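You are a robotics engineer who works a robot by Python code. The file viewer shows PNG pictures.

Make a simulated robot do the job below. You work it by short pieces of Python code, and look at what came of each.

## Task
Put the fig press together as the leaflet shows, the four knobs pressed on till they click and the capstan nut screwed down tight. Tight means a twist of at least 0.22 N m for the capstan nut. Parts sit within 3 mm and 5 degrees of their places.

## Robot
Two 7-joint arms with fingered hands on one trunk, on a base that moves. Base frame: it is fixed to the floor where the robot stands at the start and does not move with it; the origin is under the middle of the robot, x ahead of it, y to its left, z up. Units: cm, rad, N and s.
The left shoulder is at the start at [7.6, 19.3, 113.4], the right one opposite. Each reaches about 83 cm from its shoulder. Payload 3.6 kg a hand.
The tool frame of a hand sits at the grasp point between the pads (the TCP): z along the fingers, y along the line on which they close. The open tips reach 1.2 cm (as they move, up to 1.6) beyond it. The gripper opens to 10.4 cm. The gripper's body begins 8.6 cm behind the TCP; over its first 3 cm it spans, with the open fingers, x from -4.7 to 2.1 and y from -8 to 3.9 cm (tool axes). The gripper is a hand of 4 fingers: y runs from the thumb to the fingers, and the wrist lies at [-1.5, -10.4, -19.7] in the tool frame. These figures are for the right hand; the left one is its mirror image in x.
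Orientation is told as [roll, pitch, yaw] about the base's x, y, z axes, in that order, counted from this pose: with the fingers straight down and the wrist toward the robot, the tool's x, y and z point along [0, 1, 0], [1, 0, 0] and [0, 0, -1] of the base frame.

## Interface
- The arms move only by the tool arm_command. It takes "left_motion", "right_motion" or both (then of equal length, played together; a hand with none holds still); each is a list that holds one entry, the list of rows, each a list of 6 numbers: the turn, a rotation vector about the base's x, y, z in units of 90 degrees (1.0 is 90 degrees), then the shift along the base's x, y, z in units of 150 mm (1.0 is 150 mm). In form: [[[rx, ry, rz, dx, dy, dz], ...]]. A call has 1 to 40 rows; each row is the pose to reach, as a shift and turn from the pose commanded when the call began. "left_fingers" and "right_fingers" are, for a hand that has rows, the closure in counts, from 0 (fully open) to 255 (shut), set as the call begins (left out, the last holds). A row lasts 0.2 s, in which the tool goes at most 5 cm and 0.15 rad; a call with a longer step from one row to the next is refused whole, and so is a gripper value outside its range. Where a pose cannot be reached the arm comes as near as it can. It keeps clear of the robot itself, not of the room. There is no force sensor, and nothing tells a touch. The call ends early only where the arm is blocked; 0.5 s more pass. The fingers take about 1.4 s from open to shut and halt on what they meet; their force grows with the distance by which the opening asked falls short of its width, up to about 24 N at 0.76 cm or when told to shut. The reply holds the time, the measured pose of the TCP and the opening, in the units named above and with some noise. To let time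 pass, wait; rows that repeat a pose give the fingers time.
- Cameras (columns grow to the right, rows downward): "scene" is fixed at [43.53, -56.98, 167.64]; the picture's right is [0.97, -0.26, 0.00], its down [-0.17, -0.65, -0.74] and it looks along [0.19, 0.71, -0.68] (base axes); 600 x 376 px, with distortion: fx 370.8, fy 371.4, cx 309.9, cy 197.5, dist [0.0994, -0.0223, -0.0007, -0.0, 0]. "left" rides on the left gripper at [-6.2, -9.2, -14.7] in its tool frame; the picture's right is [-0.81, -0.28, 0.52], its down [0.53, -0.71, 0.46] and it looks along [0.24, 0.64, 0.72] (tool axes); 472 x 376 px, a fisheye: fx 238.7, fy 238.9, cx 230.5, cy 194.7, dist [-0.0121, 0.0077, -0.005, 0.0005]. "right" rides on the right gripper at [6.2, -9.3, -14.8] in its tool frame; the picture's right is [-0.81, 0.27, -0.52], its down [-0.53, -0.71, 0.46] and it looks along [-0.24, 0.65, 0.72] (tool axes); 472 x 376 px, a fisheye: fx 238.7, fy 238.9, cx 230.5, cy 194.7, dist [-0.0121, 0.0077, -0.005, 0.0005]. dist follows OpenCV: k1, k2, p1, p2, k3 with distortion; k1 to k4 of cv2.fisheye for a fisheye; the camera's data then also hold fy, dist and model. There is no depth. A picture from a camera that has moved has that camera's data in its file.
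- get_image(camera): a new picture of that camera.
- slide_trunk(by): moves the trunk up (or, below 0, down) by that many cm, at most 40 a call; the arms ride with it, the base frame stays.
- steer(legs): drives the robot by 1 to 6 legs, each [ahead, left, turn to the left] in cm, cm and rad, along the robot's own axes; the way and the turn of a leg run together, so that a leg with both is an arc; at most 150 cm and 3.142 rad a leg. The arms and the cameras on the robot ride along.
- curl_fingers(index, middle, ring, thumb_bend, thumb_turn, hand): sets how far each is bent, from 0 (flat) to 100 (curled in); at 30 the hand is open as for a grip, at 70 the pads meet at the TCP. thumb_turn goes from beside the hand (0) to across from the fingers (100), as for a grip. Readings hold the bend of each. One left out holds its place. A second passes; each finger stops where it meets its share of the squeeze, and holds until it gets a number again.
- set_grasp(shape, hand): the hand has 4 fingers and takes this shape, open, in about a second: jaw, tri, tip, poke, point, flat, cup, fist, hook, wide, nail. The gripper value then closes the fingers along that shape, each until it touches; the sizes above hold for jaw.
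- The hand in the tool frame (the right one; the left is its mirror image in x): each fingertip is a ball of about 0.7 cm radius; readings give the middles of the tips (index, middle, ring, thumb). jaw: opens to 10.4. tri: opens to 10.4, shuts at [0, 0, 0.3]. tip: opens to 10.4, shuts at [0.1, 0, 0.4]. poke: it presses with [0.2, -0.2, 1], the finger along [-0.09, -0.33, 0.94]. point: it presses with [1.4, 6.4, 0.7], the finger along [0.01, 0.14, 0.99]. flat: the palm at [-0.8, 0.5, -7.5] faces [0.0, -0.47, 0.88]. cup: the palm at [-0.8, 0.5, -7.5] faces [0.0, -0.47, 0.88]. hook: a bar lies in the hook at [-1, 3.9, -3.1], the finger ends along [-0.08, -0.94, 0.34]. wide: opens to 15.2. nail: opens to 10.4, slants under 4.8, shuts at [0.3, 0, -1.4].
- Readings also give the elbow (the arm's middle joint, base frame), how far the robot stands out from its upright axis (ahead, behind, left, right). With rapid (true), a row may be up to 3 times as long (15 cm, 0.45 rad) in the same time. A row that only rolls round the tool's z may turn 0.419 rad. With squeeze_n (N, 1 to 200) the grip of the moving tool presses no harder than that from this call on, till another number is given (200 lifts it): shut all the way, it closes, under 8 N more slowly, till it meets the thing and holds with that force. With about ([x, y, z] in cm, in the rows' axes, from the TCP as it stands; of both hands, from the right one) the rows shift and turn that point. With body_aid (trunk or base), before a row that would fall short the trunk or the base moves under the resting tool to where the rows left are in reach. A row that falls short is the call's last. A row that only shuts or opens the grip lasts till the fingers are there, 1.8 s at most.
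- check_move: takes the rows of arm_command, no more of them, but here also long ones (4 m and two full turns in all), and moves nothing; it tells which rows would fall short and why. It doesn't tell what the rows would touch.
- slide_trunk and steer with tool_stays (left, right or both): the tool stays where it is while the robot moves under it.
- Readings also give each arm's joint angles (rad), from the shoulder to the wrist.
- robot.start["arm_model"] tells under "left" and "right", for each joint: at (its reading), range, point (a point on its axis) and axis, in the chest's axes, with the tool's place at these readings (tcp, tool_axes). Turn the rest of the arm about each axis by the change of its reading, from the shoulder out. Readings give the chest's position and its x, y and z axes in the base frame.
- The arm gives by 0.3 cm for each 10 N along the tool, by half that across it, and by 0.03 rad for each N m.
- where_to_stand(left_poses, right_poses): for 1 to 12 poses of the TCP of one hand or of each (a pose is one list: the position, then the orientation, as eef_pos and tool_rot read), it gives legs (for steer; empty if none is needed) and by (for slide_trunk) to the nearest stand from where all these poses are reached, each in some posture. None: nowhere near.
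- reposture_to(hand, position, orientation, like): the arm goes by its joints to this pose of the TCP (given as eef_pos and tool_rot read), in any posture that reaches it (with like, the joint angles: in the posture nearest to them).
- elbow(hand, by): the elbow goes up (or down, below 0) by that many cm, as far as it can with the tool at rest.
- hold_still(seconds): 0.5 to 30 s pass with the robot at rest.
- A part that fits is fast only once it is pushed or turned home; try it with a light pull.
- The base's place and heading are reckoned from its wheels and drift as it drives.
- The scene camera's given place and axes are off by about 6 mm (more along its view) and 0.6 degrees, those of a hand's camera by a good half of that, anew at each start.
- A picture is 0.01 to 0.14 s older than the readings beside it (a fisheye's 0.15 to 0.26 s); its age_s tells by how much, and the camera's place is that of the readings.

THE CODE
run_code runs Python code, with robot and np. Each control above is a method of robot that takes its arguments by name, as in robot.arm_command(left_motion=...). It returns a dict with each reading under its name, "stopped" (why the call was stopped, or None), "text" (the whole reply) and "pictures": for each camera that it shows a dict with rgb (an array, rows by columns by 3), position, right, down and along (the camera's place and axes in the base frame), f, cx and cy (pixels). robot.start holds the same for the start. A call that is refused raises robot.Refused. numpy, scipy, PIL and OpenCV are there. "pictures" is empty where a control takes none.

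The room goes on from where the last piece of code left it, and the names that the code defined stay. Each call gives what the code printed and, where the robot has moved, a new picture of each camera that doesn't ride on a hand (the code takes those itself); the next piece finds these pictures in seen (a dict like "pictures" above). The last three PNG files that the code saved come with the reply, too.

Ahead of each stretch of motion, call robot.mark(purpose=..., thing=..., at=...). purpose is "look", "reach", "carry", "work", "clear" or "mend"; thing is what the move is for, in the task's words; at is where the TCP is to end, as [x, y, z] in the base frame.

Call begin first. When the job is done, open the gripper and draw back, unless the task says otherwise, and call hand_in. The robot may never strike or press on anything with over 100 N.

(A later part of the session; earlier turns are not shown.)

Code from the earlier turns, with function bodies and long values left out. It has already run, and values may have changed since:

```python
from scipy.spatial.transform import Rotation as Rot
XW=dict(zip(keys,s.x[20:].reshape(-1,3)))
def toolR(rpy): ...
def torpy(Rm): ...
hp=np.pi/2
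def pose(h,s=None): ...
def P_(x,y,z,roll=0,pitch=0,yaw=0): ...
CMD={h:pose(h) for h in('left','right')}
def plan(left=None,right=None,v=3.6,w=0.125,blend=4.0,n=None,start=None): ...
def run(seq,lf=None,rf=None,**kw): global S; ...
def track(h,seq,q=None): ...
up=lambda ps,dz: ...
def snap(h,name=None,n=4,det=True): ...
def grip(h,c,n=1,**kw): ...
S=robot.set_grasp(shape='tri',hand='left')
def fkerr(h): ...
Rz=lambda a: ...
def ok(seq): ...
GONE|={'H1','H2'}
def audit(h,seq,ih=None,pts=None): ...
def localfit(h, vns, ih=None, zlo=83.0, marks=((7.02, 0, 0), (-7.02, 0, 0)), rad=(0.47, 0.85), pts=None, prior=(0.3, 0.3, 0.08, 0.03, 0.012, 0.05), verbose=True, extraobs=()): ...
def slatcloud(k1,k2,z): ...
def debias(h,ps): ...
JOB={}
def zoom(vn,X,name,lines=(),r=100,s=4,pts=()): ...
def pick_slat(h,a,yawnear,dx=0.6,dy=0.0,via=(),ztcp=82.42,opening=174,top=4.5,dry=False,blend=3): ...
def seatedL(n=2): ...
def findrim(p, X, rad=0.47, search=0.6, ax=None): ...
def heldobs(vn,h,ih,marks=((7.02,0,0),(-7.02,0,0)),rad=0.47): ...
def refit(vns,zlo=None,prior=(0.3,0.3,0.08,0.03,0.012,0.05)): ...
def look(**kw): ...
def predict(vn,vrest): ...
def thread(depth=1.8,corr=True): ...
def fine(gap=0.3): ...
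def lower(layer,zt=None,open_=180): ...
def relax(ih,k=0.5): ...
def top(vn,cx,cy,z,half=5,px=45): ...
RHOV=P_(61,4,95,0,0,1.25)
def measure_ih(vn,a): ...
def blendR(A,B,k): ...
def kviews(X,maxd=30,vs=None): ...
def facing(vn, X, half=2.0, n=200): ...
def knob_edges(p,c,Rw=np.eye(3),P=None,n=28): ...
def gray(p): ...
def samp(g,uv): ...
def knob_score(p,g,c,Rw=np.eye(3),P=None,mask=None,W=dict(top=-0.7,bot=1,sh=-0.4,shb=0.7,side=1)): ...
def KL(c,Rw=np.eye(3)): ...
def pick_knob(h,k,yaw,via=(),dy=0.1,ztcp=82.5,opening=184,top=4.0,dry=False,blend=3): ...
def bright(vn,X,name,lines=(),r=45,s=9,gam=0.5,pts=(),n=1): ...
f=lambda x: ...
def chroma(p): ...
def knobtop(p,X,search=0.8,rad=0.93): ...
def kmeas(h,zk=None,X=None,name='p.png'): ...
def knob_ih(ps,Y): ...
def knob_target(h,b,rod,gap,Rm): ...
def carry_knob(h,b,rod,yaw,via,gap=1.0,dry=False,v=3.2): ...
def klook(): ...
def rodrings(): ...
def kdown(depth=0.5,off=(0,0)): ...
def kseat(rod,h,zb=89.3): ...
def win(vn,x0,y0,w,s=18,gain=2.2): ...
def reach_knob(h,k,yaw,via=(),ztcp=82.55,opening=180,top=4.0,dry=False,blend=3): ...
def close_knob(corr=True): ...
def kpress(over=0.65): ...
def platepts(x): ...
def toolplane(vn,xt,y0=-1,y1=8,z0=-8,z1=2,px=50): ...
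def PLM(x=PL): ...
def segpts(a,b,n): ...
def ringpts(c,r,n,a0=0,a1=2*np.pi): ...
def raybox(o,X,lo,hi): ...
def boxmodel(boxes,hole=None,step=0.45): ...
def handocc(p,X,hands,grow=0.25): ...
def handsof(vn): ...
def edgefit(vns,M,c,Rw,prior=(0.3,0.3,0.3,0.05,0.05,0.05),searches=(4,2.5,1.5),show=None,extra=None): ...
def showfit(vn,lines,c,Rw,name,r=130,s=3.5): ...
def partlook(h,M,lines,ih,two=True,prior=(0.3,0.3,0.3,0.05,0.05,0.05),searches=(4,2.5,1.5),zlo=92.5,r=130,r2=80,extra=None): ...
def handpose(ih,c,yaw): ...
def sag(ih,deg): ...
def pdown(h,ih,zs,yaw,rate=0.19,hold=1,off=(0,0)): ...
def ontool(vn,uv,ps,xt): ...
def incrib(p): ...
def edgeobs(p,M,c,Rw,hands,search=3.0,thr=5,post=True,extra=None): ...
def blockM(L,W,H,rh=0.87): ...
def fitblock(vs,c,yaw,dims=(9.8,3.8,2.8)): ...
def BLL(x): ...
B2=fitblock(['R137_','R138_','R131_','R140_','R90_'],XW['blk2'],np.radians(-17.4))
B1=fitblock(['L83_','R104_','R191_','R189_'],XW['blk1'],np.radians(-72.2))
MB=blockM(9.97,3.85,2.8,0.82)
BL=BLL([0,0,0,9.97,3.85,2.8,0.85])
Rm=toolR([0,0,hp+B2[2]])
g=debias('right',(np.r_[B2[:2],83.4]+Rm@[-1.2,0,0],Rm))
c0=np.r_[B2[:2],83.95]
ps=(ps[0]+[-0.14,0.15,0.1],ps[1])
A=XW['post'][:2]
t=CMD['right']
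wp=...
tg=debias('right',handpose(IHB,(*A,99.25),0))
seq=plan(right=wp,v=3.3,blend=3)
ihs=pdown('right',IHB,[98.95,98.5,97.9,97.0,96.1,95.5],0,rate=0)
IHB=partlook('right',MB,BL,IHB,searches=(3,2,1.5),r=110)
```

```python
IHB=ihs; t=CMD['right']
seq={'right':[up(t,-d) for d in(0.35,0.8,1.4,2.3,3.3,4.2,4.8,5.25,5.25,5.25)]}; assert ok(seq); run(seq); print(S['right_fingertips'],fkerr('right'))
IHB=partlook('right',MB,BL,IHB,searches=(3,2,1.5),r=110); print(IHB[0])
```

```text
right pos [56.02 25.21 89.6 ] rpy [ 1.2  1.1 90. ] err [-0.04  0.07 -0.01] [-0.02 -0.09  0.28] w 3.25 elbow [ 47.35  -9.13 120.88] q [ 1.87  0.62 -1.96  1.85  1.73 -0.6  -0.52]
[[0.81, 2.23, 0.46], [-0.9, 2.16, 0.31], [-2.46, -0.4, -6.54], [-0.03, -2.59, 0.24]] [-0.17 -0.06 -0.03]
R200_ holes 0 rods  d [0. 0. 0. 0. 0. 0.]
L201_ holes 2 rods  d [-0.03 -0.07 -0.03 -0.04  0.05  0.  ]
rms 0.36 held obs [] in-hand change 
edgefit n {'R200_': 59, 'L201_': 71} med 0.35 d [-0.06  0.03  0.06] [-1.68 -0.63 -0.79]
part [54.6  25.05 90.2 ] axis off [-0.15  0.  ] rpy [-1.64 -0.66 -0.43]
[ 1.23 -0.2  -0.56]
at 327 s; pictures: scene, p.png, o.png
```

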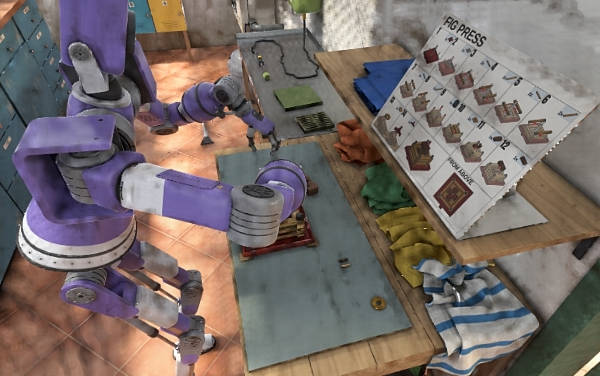

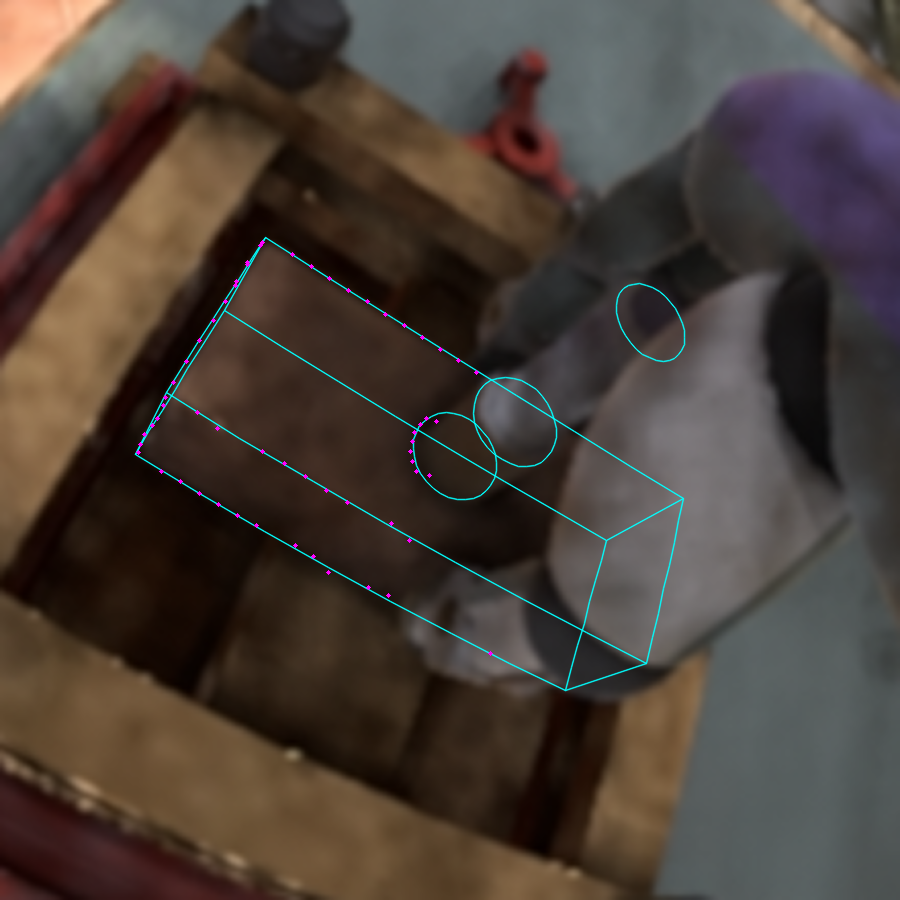

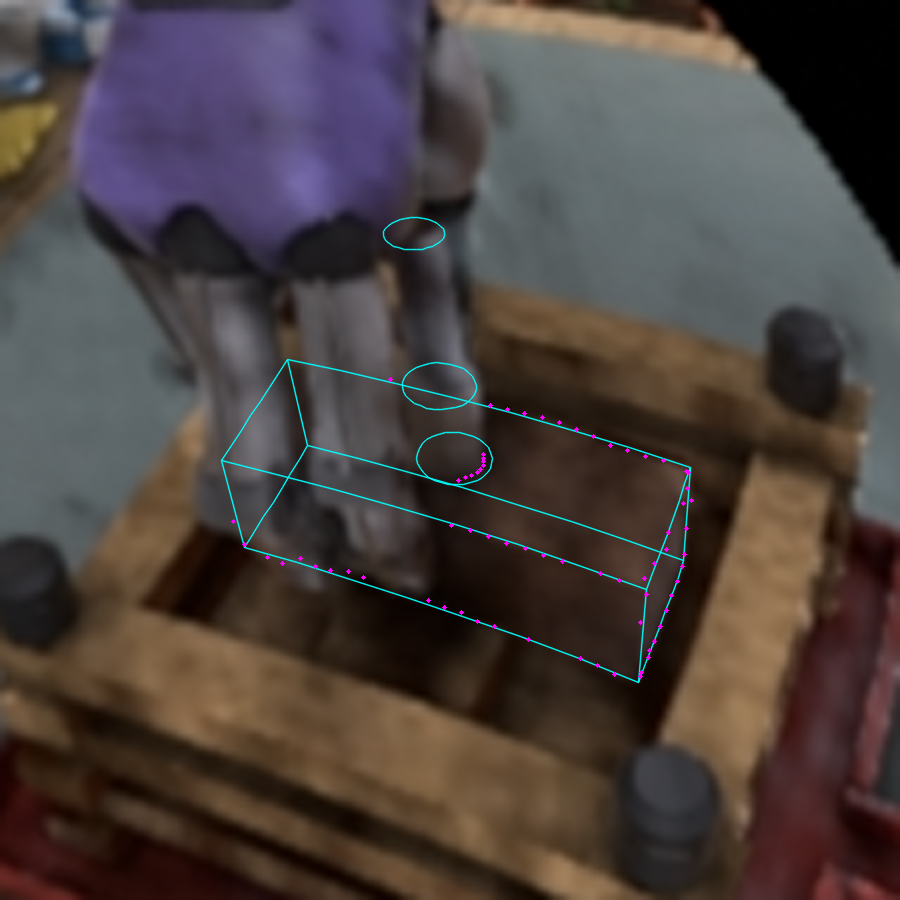

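```python
t=CMD['right']; robot.mark(purpose="clear",thing="lower block",at=RHOV[0].tolist())
run({'right':[up(t,-0.05)]*2},rf=135); print(S['right_fingertips'])
Rm=toolR([0,0,hp+B1[2]]); g=debias('left',(np.r_[B1[:2],83.4]+Rm@[1.2,0,0],Rm)); print(g[0])
seq=plan(right=[up(t,4),P_(60.5,23,94.5,0,0,hp),P_(62,14,95,0,0,1.4),RHOV],left=[P_(64,46,93,0,0,0),up(g,5),up(g,1.8)],blend=3); seq['left']+=[up(g,0.7),g]; seq['right']+=[RHOV]*2
audit('right',seq); audit('left',seq); print([np.round(s[0],1).tolist() for s in seq['right']]); assert ok(seq)
robot.mark(purpose="reach",thing="top block",at=g[0].tolist())
run(seq,lf=133); print(S['left_fingertips'])
grip('left',185,n=5); print(S['left_fingertips']); GONE.add('blk1')
ps=pose('left'); c0=np.r_[B1[:2],83.94]
IHB=partlook('left',MB,BL,(ps[1].T@(c0-ps[0]),ps[1].T@Rz(B1[2])),two=False,prior=(0.3,0.3,0.1,0.01,0.01,0.05),r=110); print(IHB[0])
vr=snap('right',n=12); localfit('right',[vr],zlo=92.5); c,Rw=edgefit([vr],MB,np.r_[A,90.2],Rz(0),prior=(0.1,0.1,0.3,0.02,0.02,0.05)); print(c,Rot.from_matrix(Rw).as_euler('xyz',degrees=True)); showfit(vr,BL,c,Rw,'o.png',r=70,s=6)
```

```text
right pos [56.03 25.21 89.64] rpy [ 1.2  1.1 90. ] err [-0.03  0.07  0.08] [-0.02 -0.09  0.23] w 4.86 elbow [ 47.43  -9.31 120.96] q [ 1.87  0.62 -1.96  1.85  1.73 -0.6  -0.52]
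[[0.88, 3.09, 0.39], [-0.87, 3.18, 0.45], [-2.52, -0.71, -5.6], [0.0, -3.29, 0.26]]
[69.57 41.9  83.41]
right hand [1.3, 1.5, 2.6, 3.2, 3.5, 3.2, 4.9, 7.4, 9.5, 10.5, 10.5, 10.5]
left hand [13.1, 12.8, 12.7, 12.8, 12.9, 11.3, 9.9, 9.0, 8.0, 7.0, 5.9, 5.2]
[[56.1, 25.1, 91.2], [56.9, 24.7, 93.6], [59.6, 23.1, 94.3], [61.0, 20.3, 94.7], [61.5, 17.1, 94.8], [61.8, 13.8, 95.0], [61.7, 10.6, 95.0], [61.3, 7.4, 95.0], [61.1, 5.1, 95.0], [61.0, 4.0, 95.0], [61.0, 4.0, 95.0], [61.0, 4.0, 95.0]]
left pos [69.44 41.89 83.57] rpy [ 0.1  0.2 17.4] err [-0.13 -0.01  0.16] [-0.01  0.24 -0.39] w 4.98 elbow [33.39 52.29 96.46] q [ 0.73  0.26 -0.44  1.7  -0.04 -1.44  0.74]
right pos [61.06  3.89 94.89] rpy [-0.1  0.2 71.7] err [ 0.06 -0.11 -0.11] [-0.24  0.02  0.06] w 4.9 elbow [ 35.34 -20.71 122.94] q [ 1.93  1.17 -1.85  1.81  1.99 -0.8  -0.86]
[[-0.85, 3.11, 0.31], [0.89, 3.21, 0.39], [2.5, -0.64, -5.46], [0.05, -3.23, 0.29]]
left pos [69.44 41.9  83.56] rpy [ 0.1  0.2 17.4] err [-0.13  0.    0.15] [ 0.    0.18 -0.39] w 3.38 elbow [33.39 52.29 96.46] q [ 0.73  0.26 -0.44  1.7  -0.04 -1.44  0.74]
[[-0.79, 2.5, 0.37], [0.94, 2.43, 0.43], [2.54, -0.32, -6.63], [0.01, -2.26, 0.29]]
L202_ holes 0 rods  d [0. 0. 0. 0. 0. 0.]
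rms 0.00 held obs [] in-hand change 
edgefit n {'L202_': 85} med 0.27 d [-0.14  0.03  0.08] [-0.28 -0.06 -0.59]
part [70.   40.79 83.78] axis off [15.25 15.74] rpy [ -0.04  -0.29 -72.87]
[-1.14  0.01 -0.46]
R203_ holes 1 rods  d [ 0.01  0.    0.01  0.01 -0.01 -0.01]
rms 0.08 held obs [] in-hand change 
edgefit n {'R203_': 98} med 0.32 d [-0.12 -1.11  0.71] [-0.72  0.01 -0.32]
[54.63 23.93 90.91] [-0.72  0.01 -0.32]
at 334 s; pictures: scene, p.png, o.png
```

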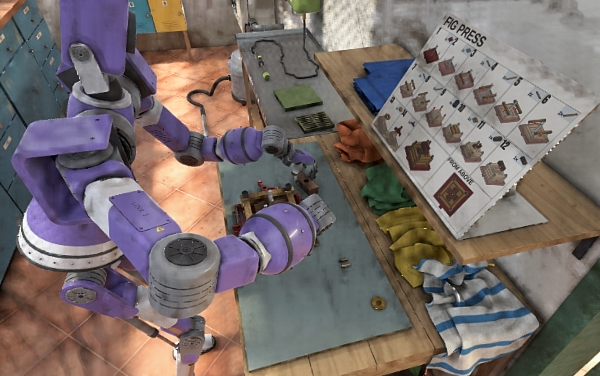

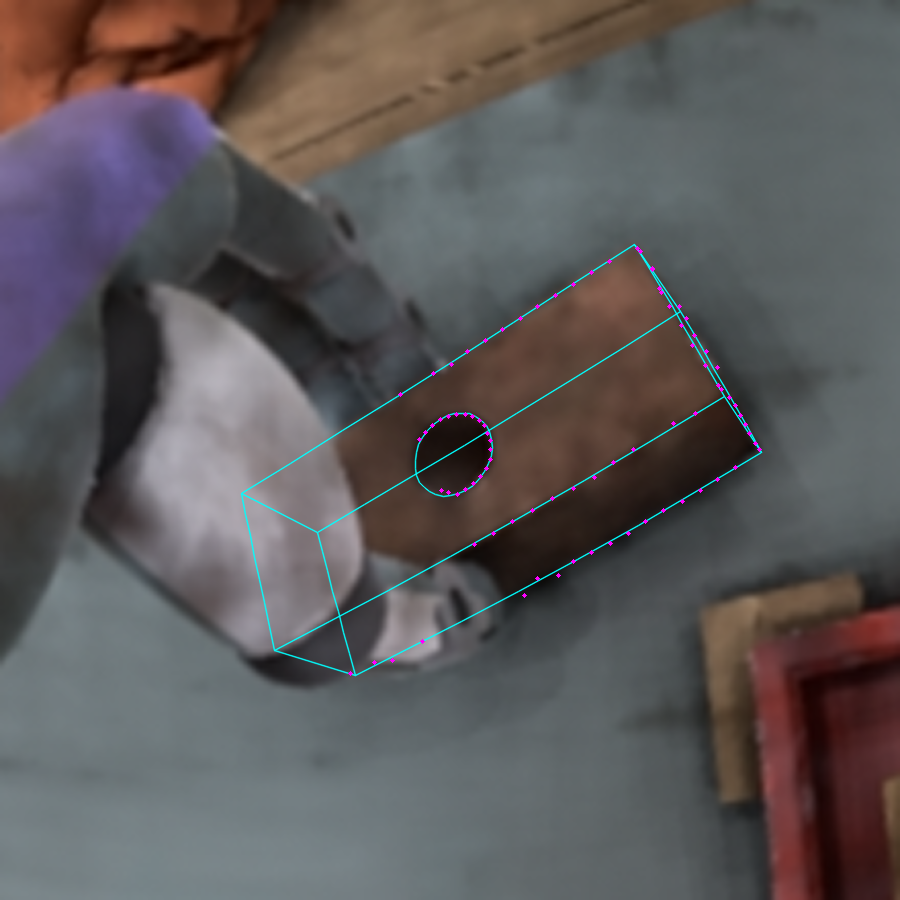

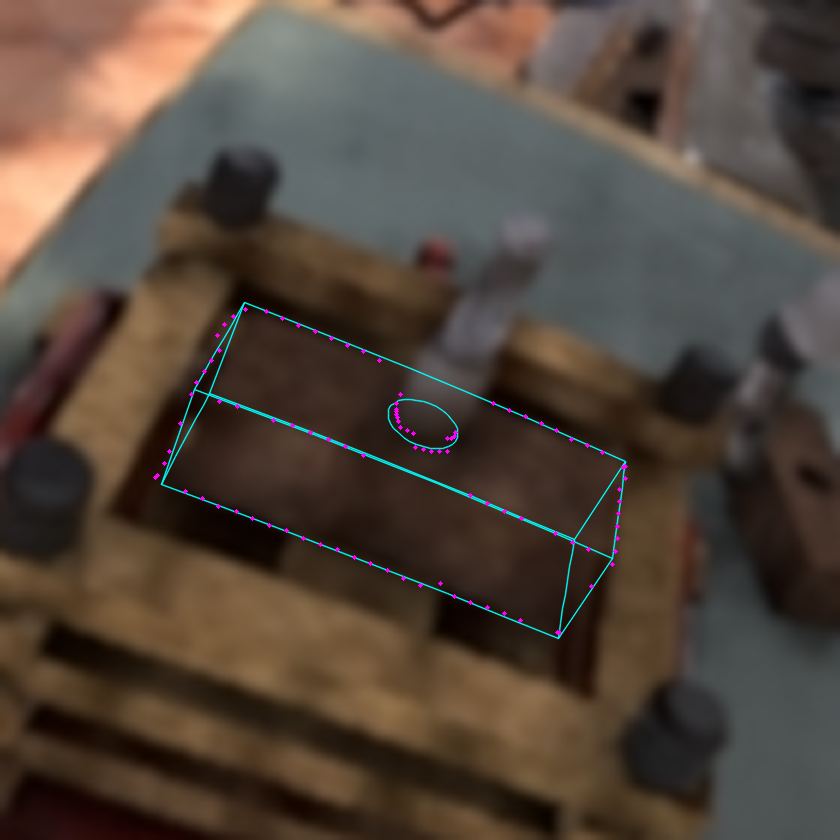

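```python
t=CMD['left']; IHB=(IHB[0]*[1,1,0]+[0,0,-0.45],IHB[1])
wp=[up(t,8)]+[debias('left',handpose(IHB,c_,np.radians(y_))) for c_,y_ in(((67,37.5,97.3),-78),((58.5,29,100.2),-87),((*A,100.1),-90),((*A,99.35),-90))]
tg=debias('left',handpose(IHB,(*A,99.25),-hp))
seq=plan(left=wp,v=3.4,blend=3); seq['left']=[up(t,0.6)]+seq['left']+[tg,tg]; print([np.round(s[0]+s[1]@IHB[0],1).tolist() for s in seq['left']],[round(float(a[0][3]),2) for a in track('left',seq['left'])]); assert ok(seq)
robot.mark(purpose="carry",thing="top block",at=[54.75,26.2,92.5])
run(seq); print(S['left_fingertips'])
IHB=partlook('left',MB,BL,IHB,searches=(4,2.5,1.5),r=110); print(IHB[0])
```

```text
[[69.9, 40.8, 84.5], [69.9, 40.8, 85.4], [69.9, 40.8, 88.1], [69.7, 40.6, 91.2], [68.8, 39.5, 94.0], [67.3, 37.9, 96.4], [65.4, 35.9, 97.8], [63.2, 33.7, 98.6], [61.0, 31.5, 99.4], [58.8, 29.3, 100.0], [56.6, 27.0, 100.2], [55.1, 25.4, 100.1], [54.7, 25.0, 99.4], [54.7, 25.0, 99.3], [54.7, 25.0, 99.3]] [1.71, 1.73, 1.79, 1.85, 1.92, 1.99, 2.07, 2.13, 2.19, 2.24, 2.28, 2.29, 2.29, 2.29, 2.29]
left pos [54.71 26.2  98.88] rpy [0.3 0.2 0.3] err [-0.01  0.04  0.06] [-0.    0.09  0.09] w 3.36 elbow [ 46.52  55.03 109.41] q [ 1.4   0.4  -1.28  2.29  0.53 -1.97  1.49]
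[[-0.77, 2.41, 0.45], [0.94, 2.43, 0.43], [2.54, -0.32, -6.63], [0.01, -2.26, 0.29]]
L204_ holes 1 rods  d [-0.04 -0.04 -0.04 -0.05  0.04  0.01]
R205_ holes 0 rods  d [0. 0. 0. 0. 0. 0.]
rms 0.28 held obs [] in-hand change 
edgefit n {'L204_': 81, 'R205_': 108} med 0.44 d [-0.07 -0.05  0.12] [-0.72 -1.46 -0.88]
part [54.76 25.01 99.33] axis off [ 0.01 -0.03] rpy [  1.05  -0.89 -90.86]
[-1.19 -0.06 -0.57]
at 337 s; pictures: scene, p.png, o.png
```

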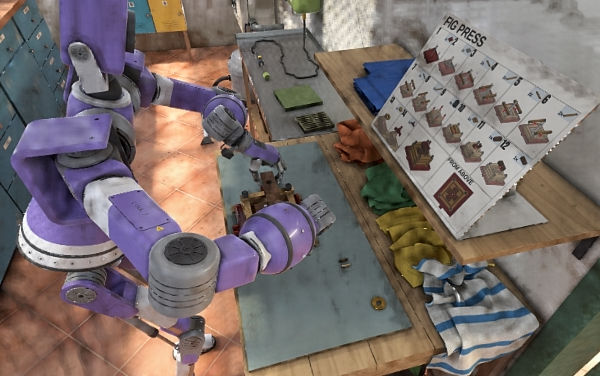

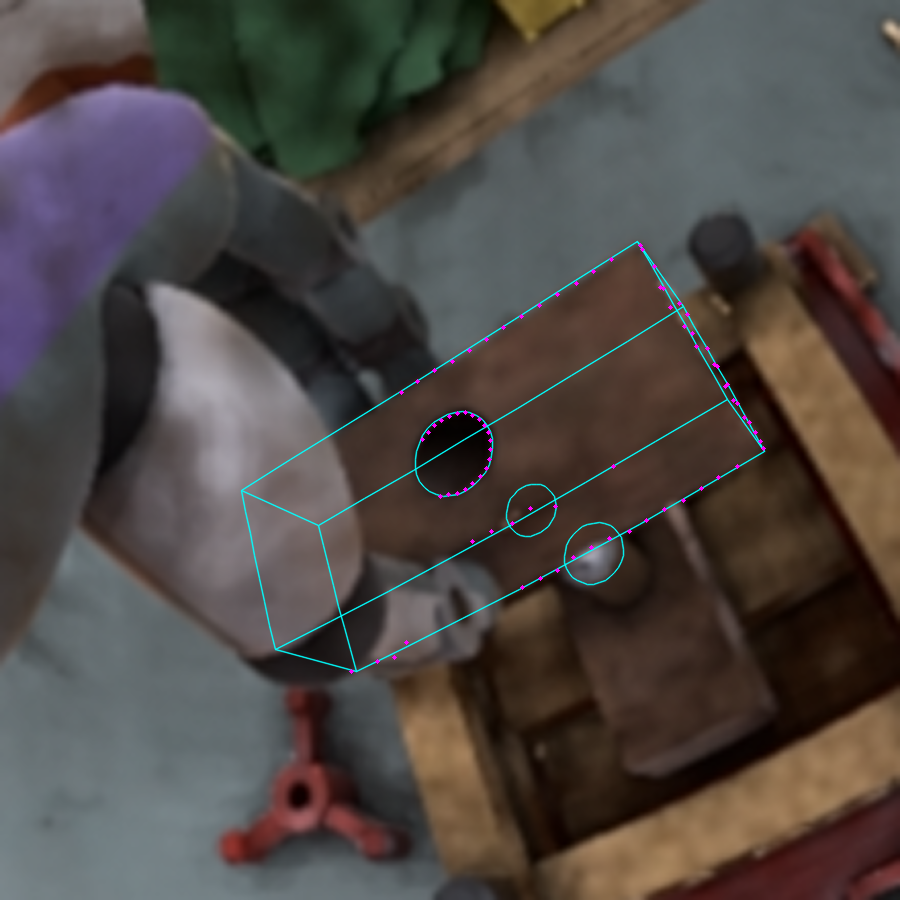

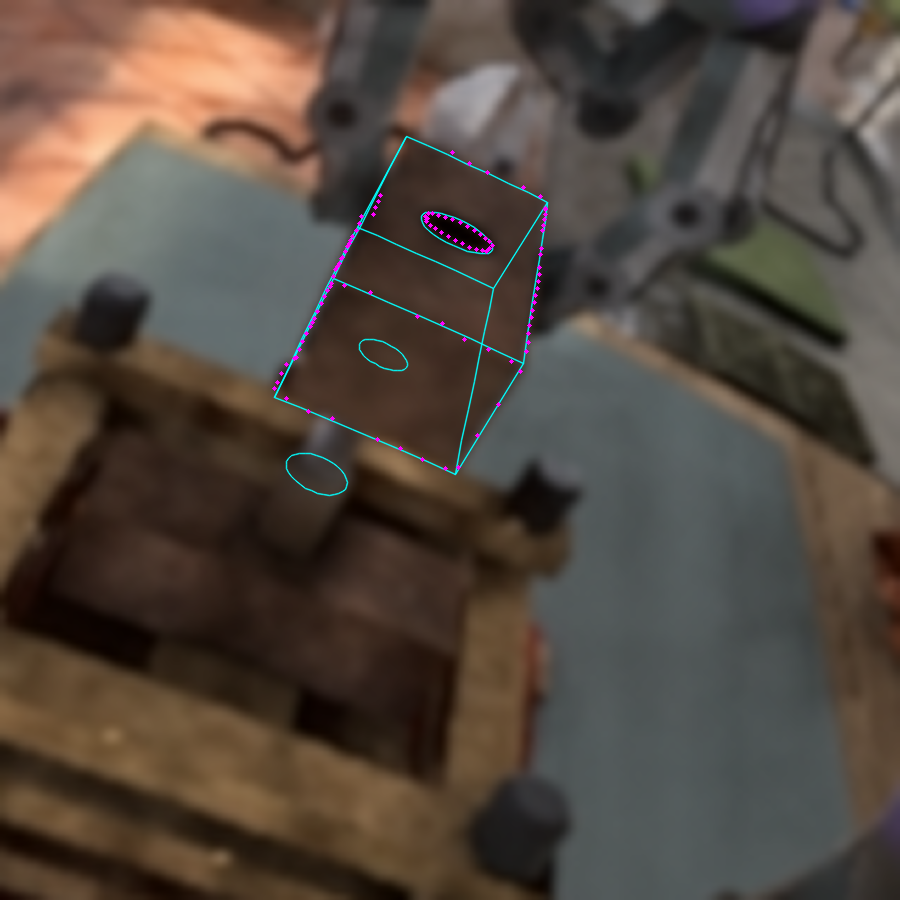

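```python
ihs=pdown('left',IHB,[98.95,98.5,97.9,97.0,96.0,95.1,94.3,93.6,93.05],-hp+0.005,rate=0,hold=2)
IHB=partlook('left',MB,BL,IHB,searches=(3,2,1.5),r=110); print(IHB[0])
```

```text
left pos [54.8  26.16 93.11] rpy [1.  0.8 1.4] err [ 0.12 -0.04  0.55] [-0.27 -0.38  0.04] w 3.43 elbow [ 46.33  55.8  109.66] q [ 1.42  0.43 -1.48  2.22  0.47 -1.83  1.61]
[[-0.83, 2.44, 0.39], [0.88, 2.41, 0.3], [2.54, -0.32, -6.63], [0.1, -2.31, 0.18]] [-0.   -0.12  0.62]
L206_ holes 1 rods  d [ 0.05 -0.01  0.01 -0.01 -0.03 -0.03]
R207_ holes 0 rods  d [0. 0. 0. 0. 0. 0.]
rms 0.19 held obs [] in-hand change 
edgefit n {'L206_': 32, 'R207_': 55} med 0.48 d [-0.02  0.09  0.03] [ 3.27  0.27 -0.7 ]
part [54.81 24.94 93.69] axis off [ 0.06 -0.1 ] rpy [  0.43   3.   -90.6 ]
[-1.1  -0.07 -0.6 ]
at 340 s; pictures: scene, p.png, o.png
```

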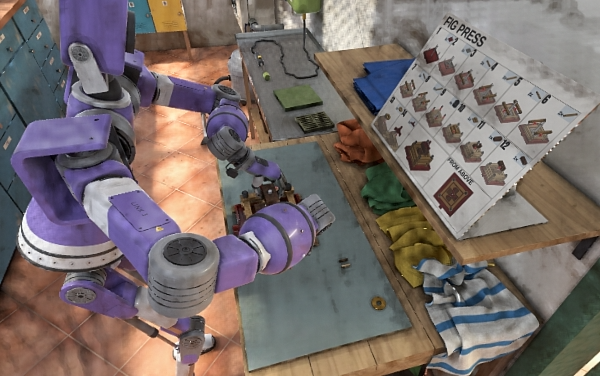

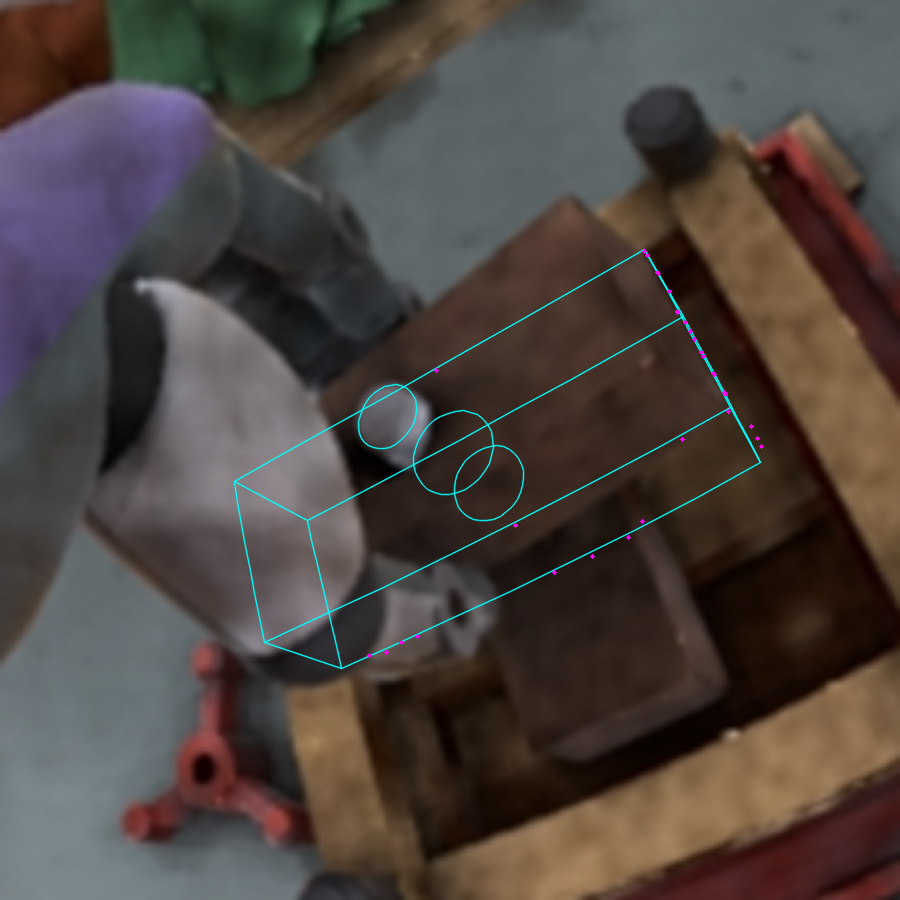

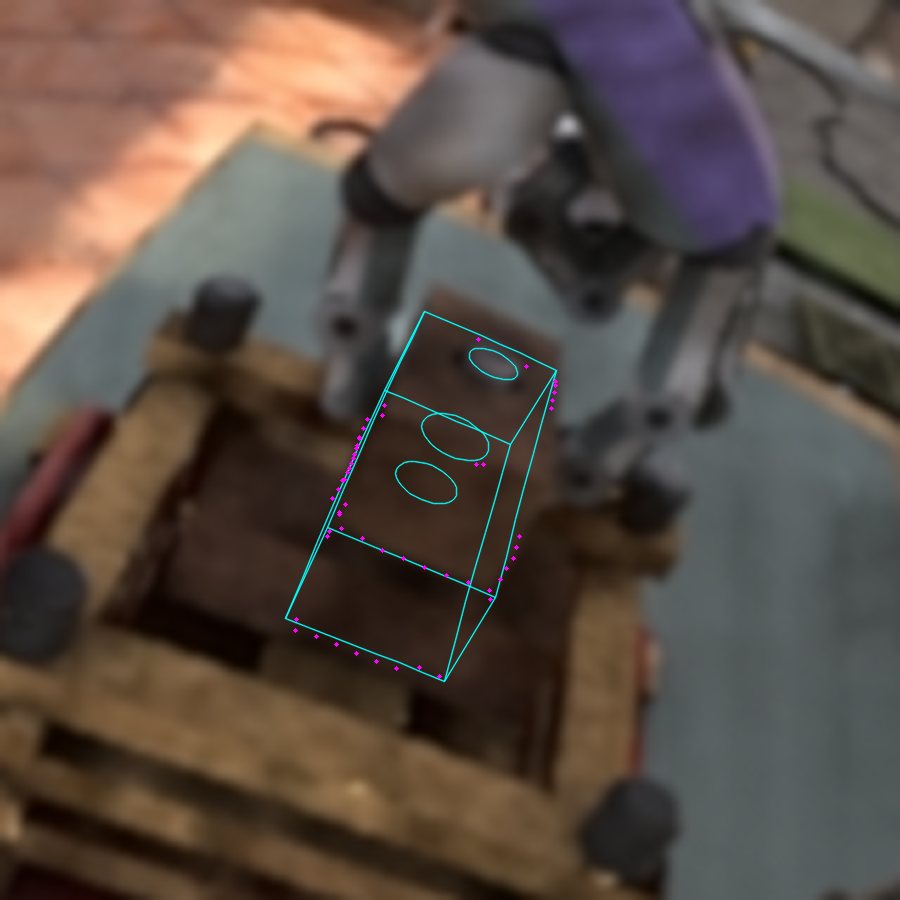

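```python
vns=JOB['vns']
best=None
for z in(94.8,95.2):
  for tilt in(0,-6,-10):
    c,Rw=edgefit(vns,MB,np.r_[A,z],Rot.from_euler('x',tilt,degrees=True).as_matrix()@Rz(-hp),prior=(0.3,0.3,0.8,0.15,0.1,0.1),searches=(6,4,2.5,1.5)); n=sum(o[3] for v in vns for o in JOB['eobs'][v]); print(c,Rot.from_matrix(Rw@Rz(hp)).as_rotvec(degrees=True),n)
    if best is None or n>best[0]: best=(n,c,Rw,JOB['eobs'])
_,c,Rw,JOB['eobs']=best
showfit(vns[0],BL,c,Rw,'p.png',r=100,s=4.5); showfit(vns[1],BL,c,Rw,'o.png',r=60,s=7.5)
```

```text
edgefit n {'L206_': 52, 'R207_': 69} med 0.5 d [-0.21 -0.02  1.03] [0.07 0.93 4.26]
[54.54 25.02 95.83] [0.07 0.93 4.26] 83.63038104928246
edgefit n {'L206_': 53, 'R207_': 68} med 0.38 d [-0.02  0.31  0.53] [-3.54  1.1  -0.04]
[54.72 25.35 95.33] [-9.54  1.1   0.02] 85.30480754406025
edgefit n {'L206_': 51, 'R207_': 68} med 0.37 d [-0.03  0.3   0.54] [ 0.43  1.04 -0.06]
[54.72 25.35 95.34] [-9.57  1.04  0.03] 84.67649500127364
edgefit n {'L206_': 50, 'R207_': 71} med 0.56 d [-0.23 -0.02  0.69] [-0.1   1.46  3.97]
[54.52 25.02 95.89] [-0.1   1.46  3.97] 86.15159605362184
edgefit n {'L206_': 51, 'R207_': 68} med 0.36 d [-0.03  0.3   0.14] [-3.58  1.04 -0.03]
[54.72 25.35 95.34] [-9.58  1.04  0.03] 84.69379465373522
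edgefit n {'L206_': 51, 'R207_': 68} med 0.38 d [-0.03  0.3   0.14] [ 0.42  1.02 -0.06]
[54.72 25.35 95.34] [-9.58  1.03  0.03] 84.77163991108581
at 340 s; pictures: p.png, o.png
```

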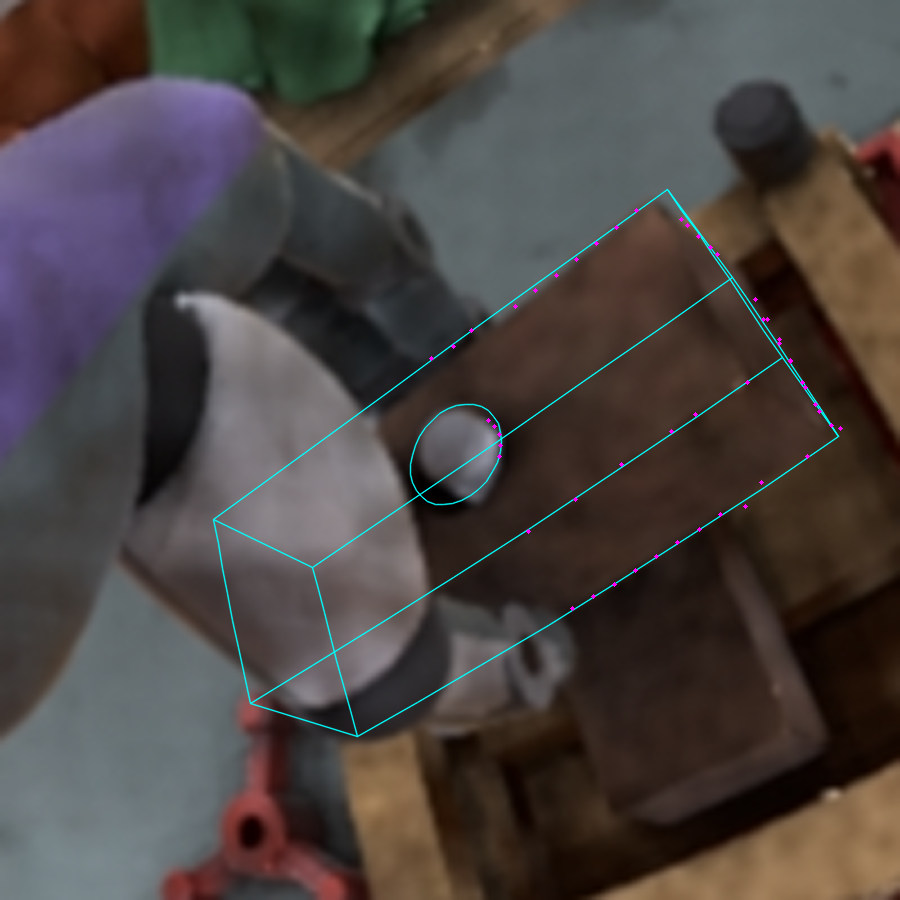

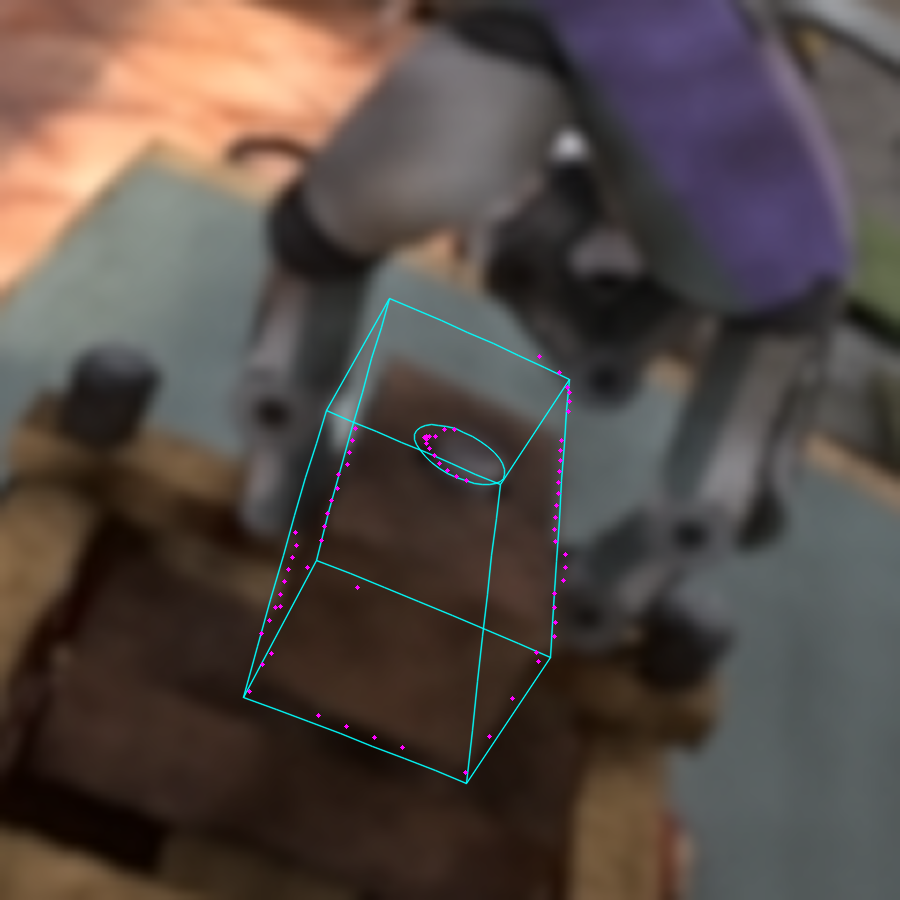

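```python
c,Rw=edgefit(vns,MB,np.array([54.72,25.35,95.34]),Rot.from_rotvec([-9.58,1.03,0],degrees=True).as_matrix()@Rz(-hp),prior=(0.3,0.3,0.8,0.15,0.1,0.1),searches=(2,1.5))
ps=JOB['ps']; IHB=(ps[1].T@(c-ps[0]),ps[1].T@Rw); print(IHB[0])
t=CMD['left']; Sr=pose('left')
# commanded-minus-real offset without the contact load
off=np.array([54.68,26.2,92.56])-np.array([54.68,26.2,92.56]); 
tg=handpose(IHB,(*A,95.75),-hp); tg=(tg[0]+(Sr[0]-ps[0]),tg[1]); print(t[0],Sr[0],ps[0],tg[0],np.degrees(torpy(tg[1])))
t1=up(t,0.75)
seq={'left':[t1]+[(t1[0]+(tg[0]-t1[0])*k,blendR(t1[1],tg[1],k)) for k in(0.25,0.5,0.75,1,1,1)]}; assert ok(seq)
robot.mark(purpose="mend",thing="top block",at=tg[0].tolist())
run(seq); print(S['left_fingertips'],fkerr('left'))
IHB=partlook('left',MB,BL,IHB,searches=(4,2.5,1.5),r=100,r2=60); print(IHB[0])
```

```text
edgefit n {'L206_': 53, 'R207_': 68} med 0.39 d [-0.   -0.   -0.01] [0.03 0.   0.05]
[-0.66 -0.18 -2.24]
[54.68 26.2  92.56] [54.8  26.16 93.11] [54.86 26.05 93.1 ] [54.87 26.21 93.68] [10.33 -0.34  1.19]
left pos [54.81 26.39 93.73] rpy [10.5  0.   1.4] err [-0.06  0.18  0.05] [0.15 0.34 0.24] w 3.39 elbow [ 48.16  52.73 111.07] q [ 1.51  0.32 -1.56  2.15  0.53 -1.96  1.6 ]
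[[-0.72, 2.43, 0.35], [0.88, 2.41, 0.3], [2.54, -0.32, -6.63], [-0.04, -2.4, 0.16]] [-0.03  0.05  0.05]
L208_ holes 1 rods  d [-0.01 -0.06 -0.07 -0.08  0.02 -0.01]
R209_ holes 0 rods  d [0. 0. 0. 0. 0. 0.]
rms 0.36 held obs [] in-hand change 
edgefit n {'L208_': 52, 'R209_': 74} med 0.41 d [ 0.07 -0.09 -0.17] [ 0.37 -0.28  2.57]
part [54.84 25.06 95.53] axis off [0.09 0.02] rpy [ -0.18   0.24 -87.4 ]
[-0.78 -0.11 -2.09]
at 341 s; pictures: scene, p.png, o.png
```

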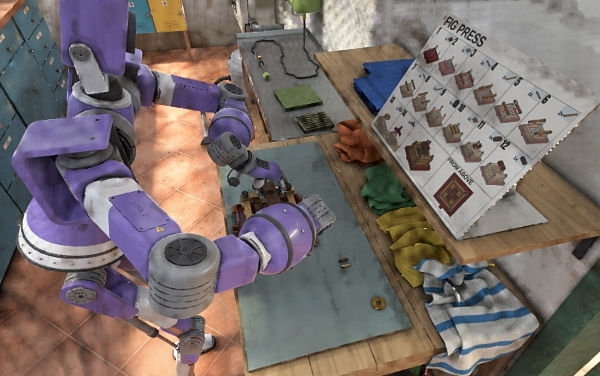

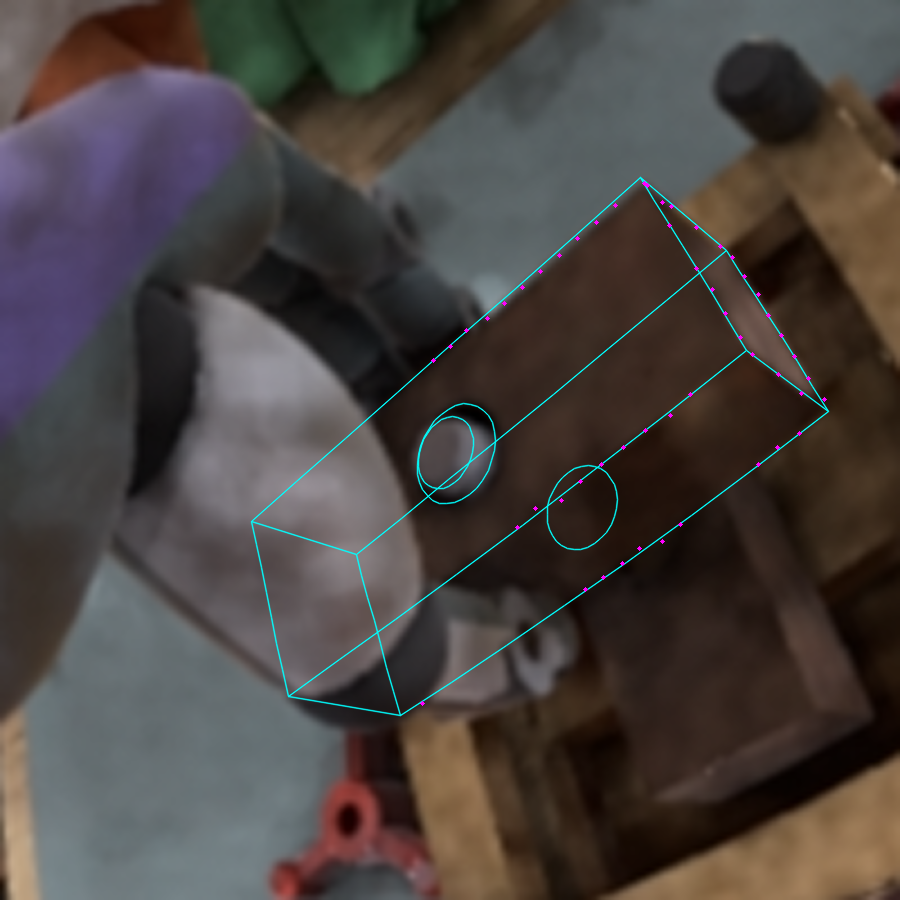

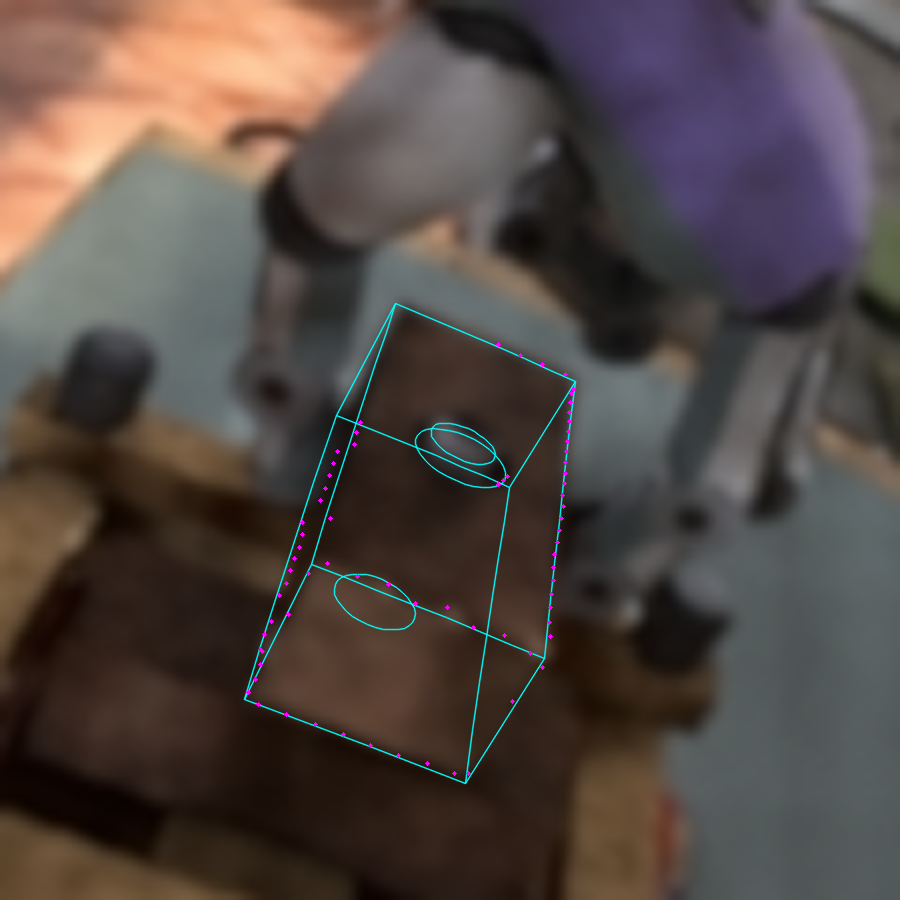

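```python
ihs=pdown('left',IHB,[95.55,95.5,95.3,95.1,94.9,94.7,94.5],-hp+0.005,rate=0,hold=2)
IHB=partlook('left',MB,BL,IHB,searches=(4,2.5,1.5),r=100,r2=60); print(IHB[0])
```

```text
left pos [54.77 26.38 92.64] rpy [ 9.9 -0.5 -1.1] err [-0.06  0.19  0.  ] [-0.24  0.01  0.03] w 3.39 elbow [ 48.18  53.11 111.2 ] q [ 1.5   0.35 -1.58  2.16  0.49 -1.91  1.58]
[[-0.72, 2.43, 0.35], [0.92, 2.43, 0.4], [2.54, -0.32, -6.63], [-0.05, -2.28, 0.23]] [0.02 0.09 0.1 ]
L210_ holes 1 rods  d [ 0.04 -0.    0.01  0.01 -0.03 -0.02]
R211_ holes 0 rods  d [0. 0. 0. 0. 0. 0.]
rms 0.17 held obs [] in-hand change 
edgefit n {'L210_': 52, 'R211_': 66} med 0.36 d [-0.02 -0.01  0.04] [-0.01 -0.12 -0.02]
part [54.77 25.04 94.54] axis off [ 0.03 -0.  ] rpy [  0.28  -0.31 -89.87]
[-0.79 -0.13 -2.13]
at 343 s; pictures: scene, p.png, o.png
```

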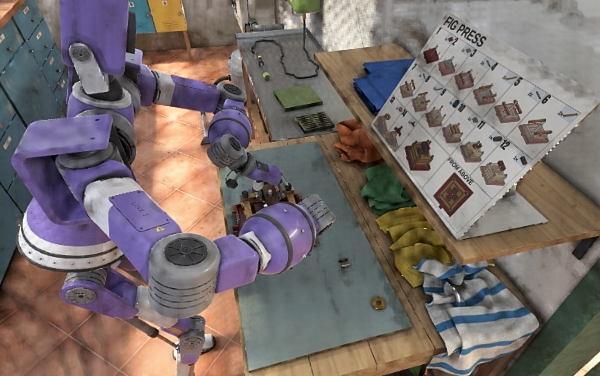

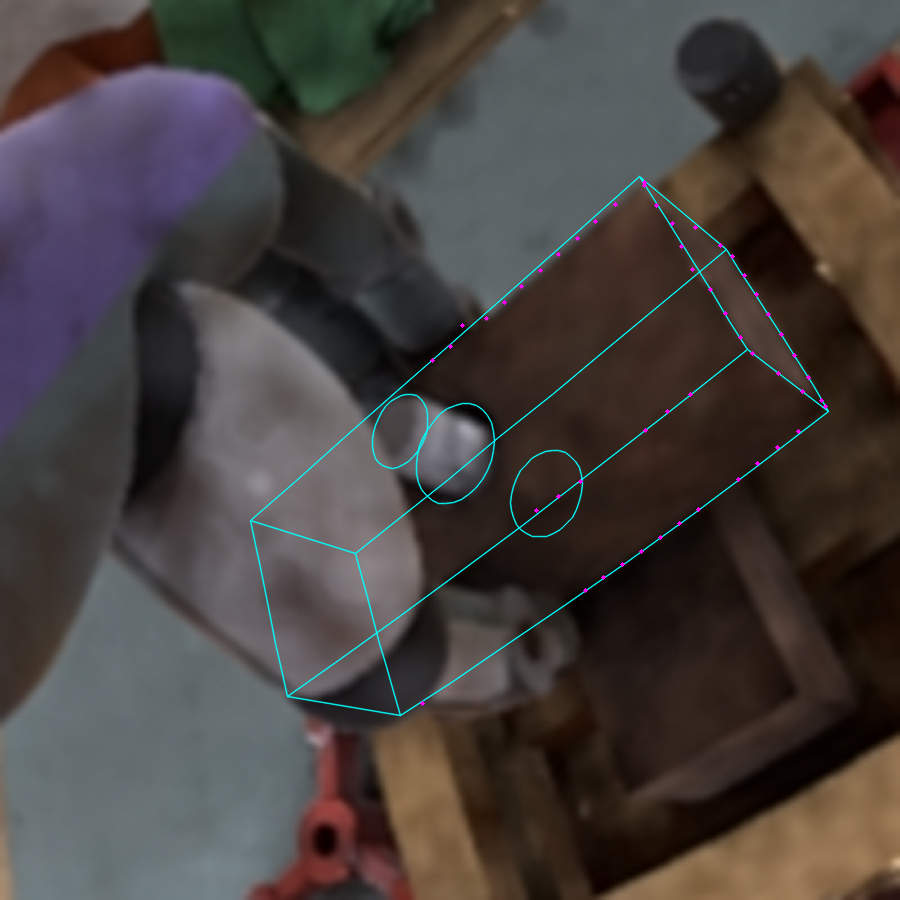

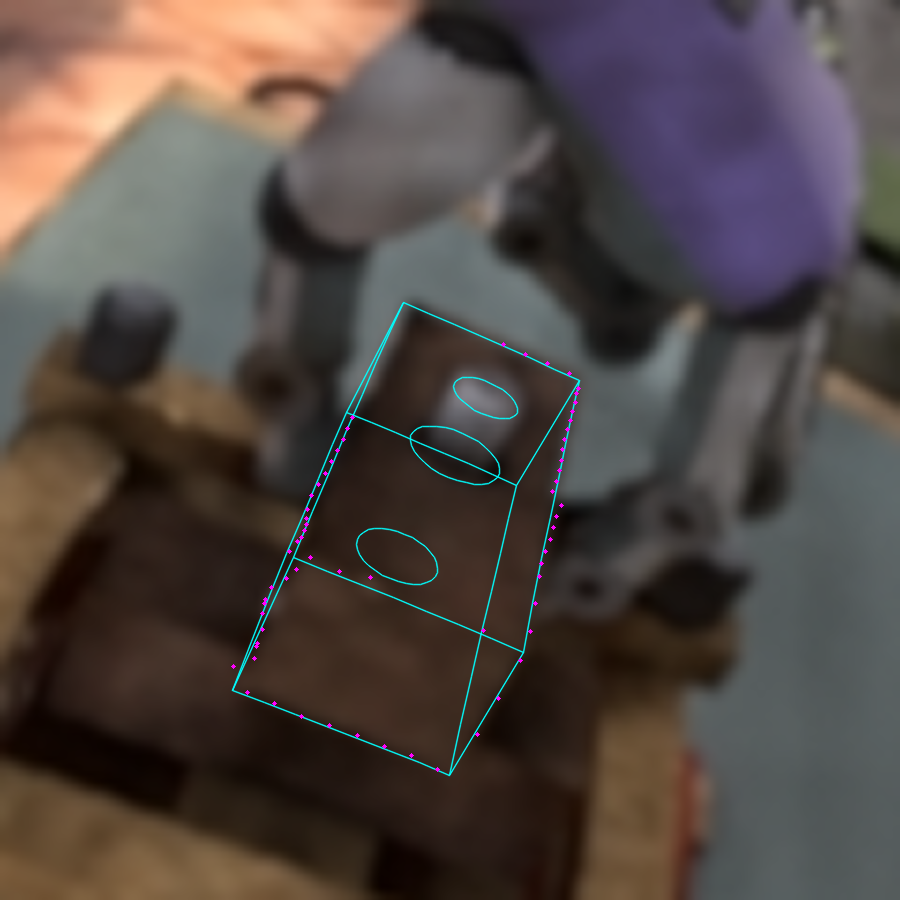

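```python
t=CMD['left']; robot.mark(purpose="carry",thing="top block",at=(t[0]-[0,0,1.05]).tolist())
run({'left':[up(t,-0.4),up(t,-0.8),up(t,-1.05)]}); t=CMD['left']
robot.mark(purpose="clear",thing="top block",at=[55,33,99])
run({'left':[t,t]},lf=130); print(S['left_fingertips'])
t2=P_(54.9,31,98.5,0,0,-0.15); seq=plan(left=[up(t,3.5),t2],v=2.6,blend=2); seq['left']+=[t2,t2]; audit('left',seq); assert ok(seq); run(seq)
vns=[snap('left',n=10),snap('right',n=10)]; localfit('left',vns,zlo=94)
c,Rw=edgefit(vns,MB,np.r_[A,93.0],Rz(-hp),prior=(0.1,0.1,0.3,0.03,0.03,0.05),searches=(4,2.5,1.5)); print(c,Rot.from_matrix(Rw).as_euler('xyz',degrees=True))
showfit(vns[0],BL,c,Rw,'p.png',r=120,s=3.8); showfit(vns[1],BL,c,Rw,'o.png',r=60,s=7.5)
```

```text
left pos [54.7  26.33 91.6 ] rpy [ 9.9 -0.5 -1.1] err [-0.13  0.14  0.01] [-0.24  0.01  0.03] w 3.39 elbow [ 47.75  53.17 110.57] q [ 1.48  0.35 -1.6   2.15  0.47 -1.89  1.58]
left pos [54.72 26.32 91.62] rpy [ 9.9 -0.5 -1.1] err [-0.11  0.13  0.03] [-0.24  0.01  0.03] w 5.12 elbow [ 47.86  53.48 110.4 ] q [ 1.48  0.35 -1.6   2.15  0.47 -1.89  1.58]
[[-0.78, 3.27, 0.48], [0.91, 3.32, 0.37], [2.46, -0.7, -5.55], [0.02, -3.23, 0.32]]
left hand [1.3, 1.9, 2.6, 4.0, 4.6, 4.6, 4.6]
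left pos [54.81 31.01 98.6 ] rpy [-0.4  0.1 -8.6] err [-0.09  0.01  0.1 ] [-0.39  0.12  0.  ] w 5.08 elbow [ 45.44  63.1  115.77] q [ 1.61  0.69 -1.46  2.4   0.68 -1.64  1.48]
L212_ holes 1 rods  d [-0.02 -0.01 -0.01 -0.01  0.02  0.  ]
R213_ holes 0 rods  d [0. 0. 0. 0. 0. 0.]
rms 0.09 held obs [] in-hand change 
edgefit n {'L212_': 91, 'R213_': 88} med 0.44 d [-0.02  0.09 -0.1 ] [-0.46 -0.68 -0.9 ]
[54.73 25.13 92.9 ] [  0.69  -0.46 -90.9 ]
at 347 s; pictures: scene, p.png, o.png
```

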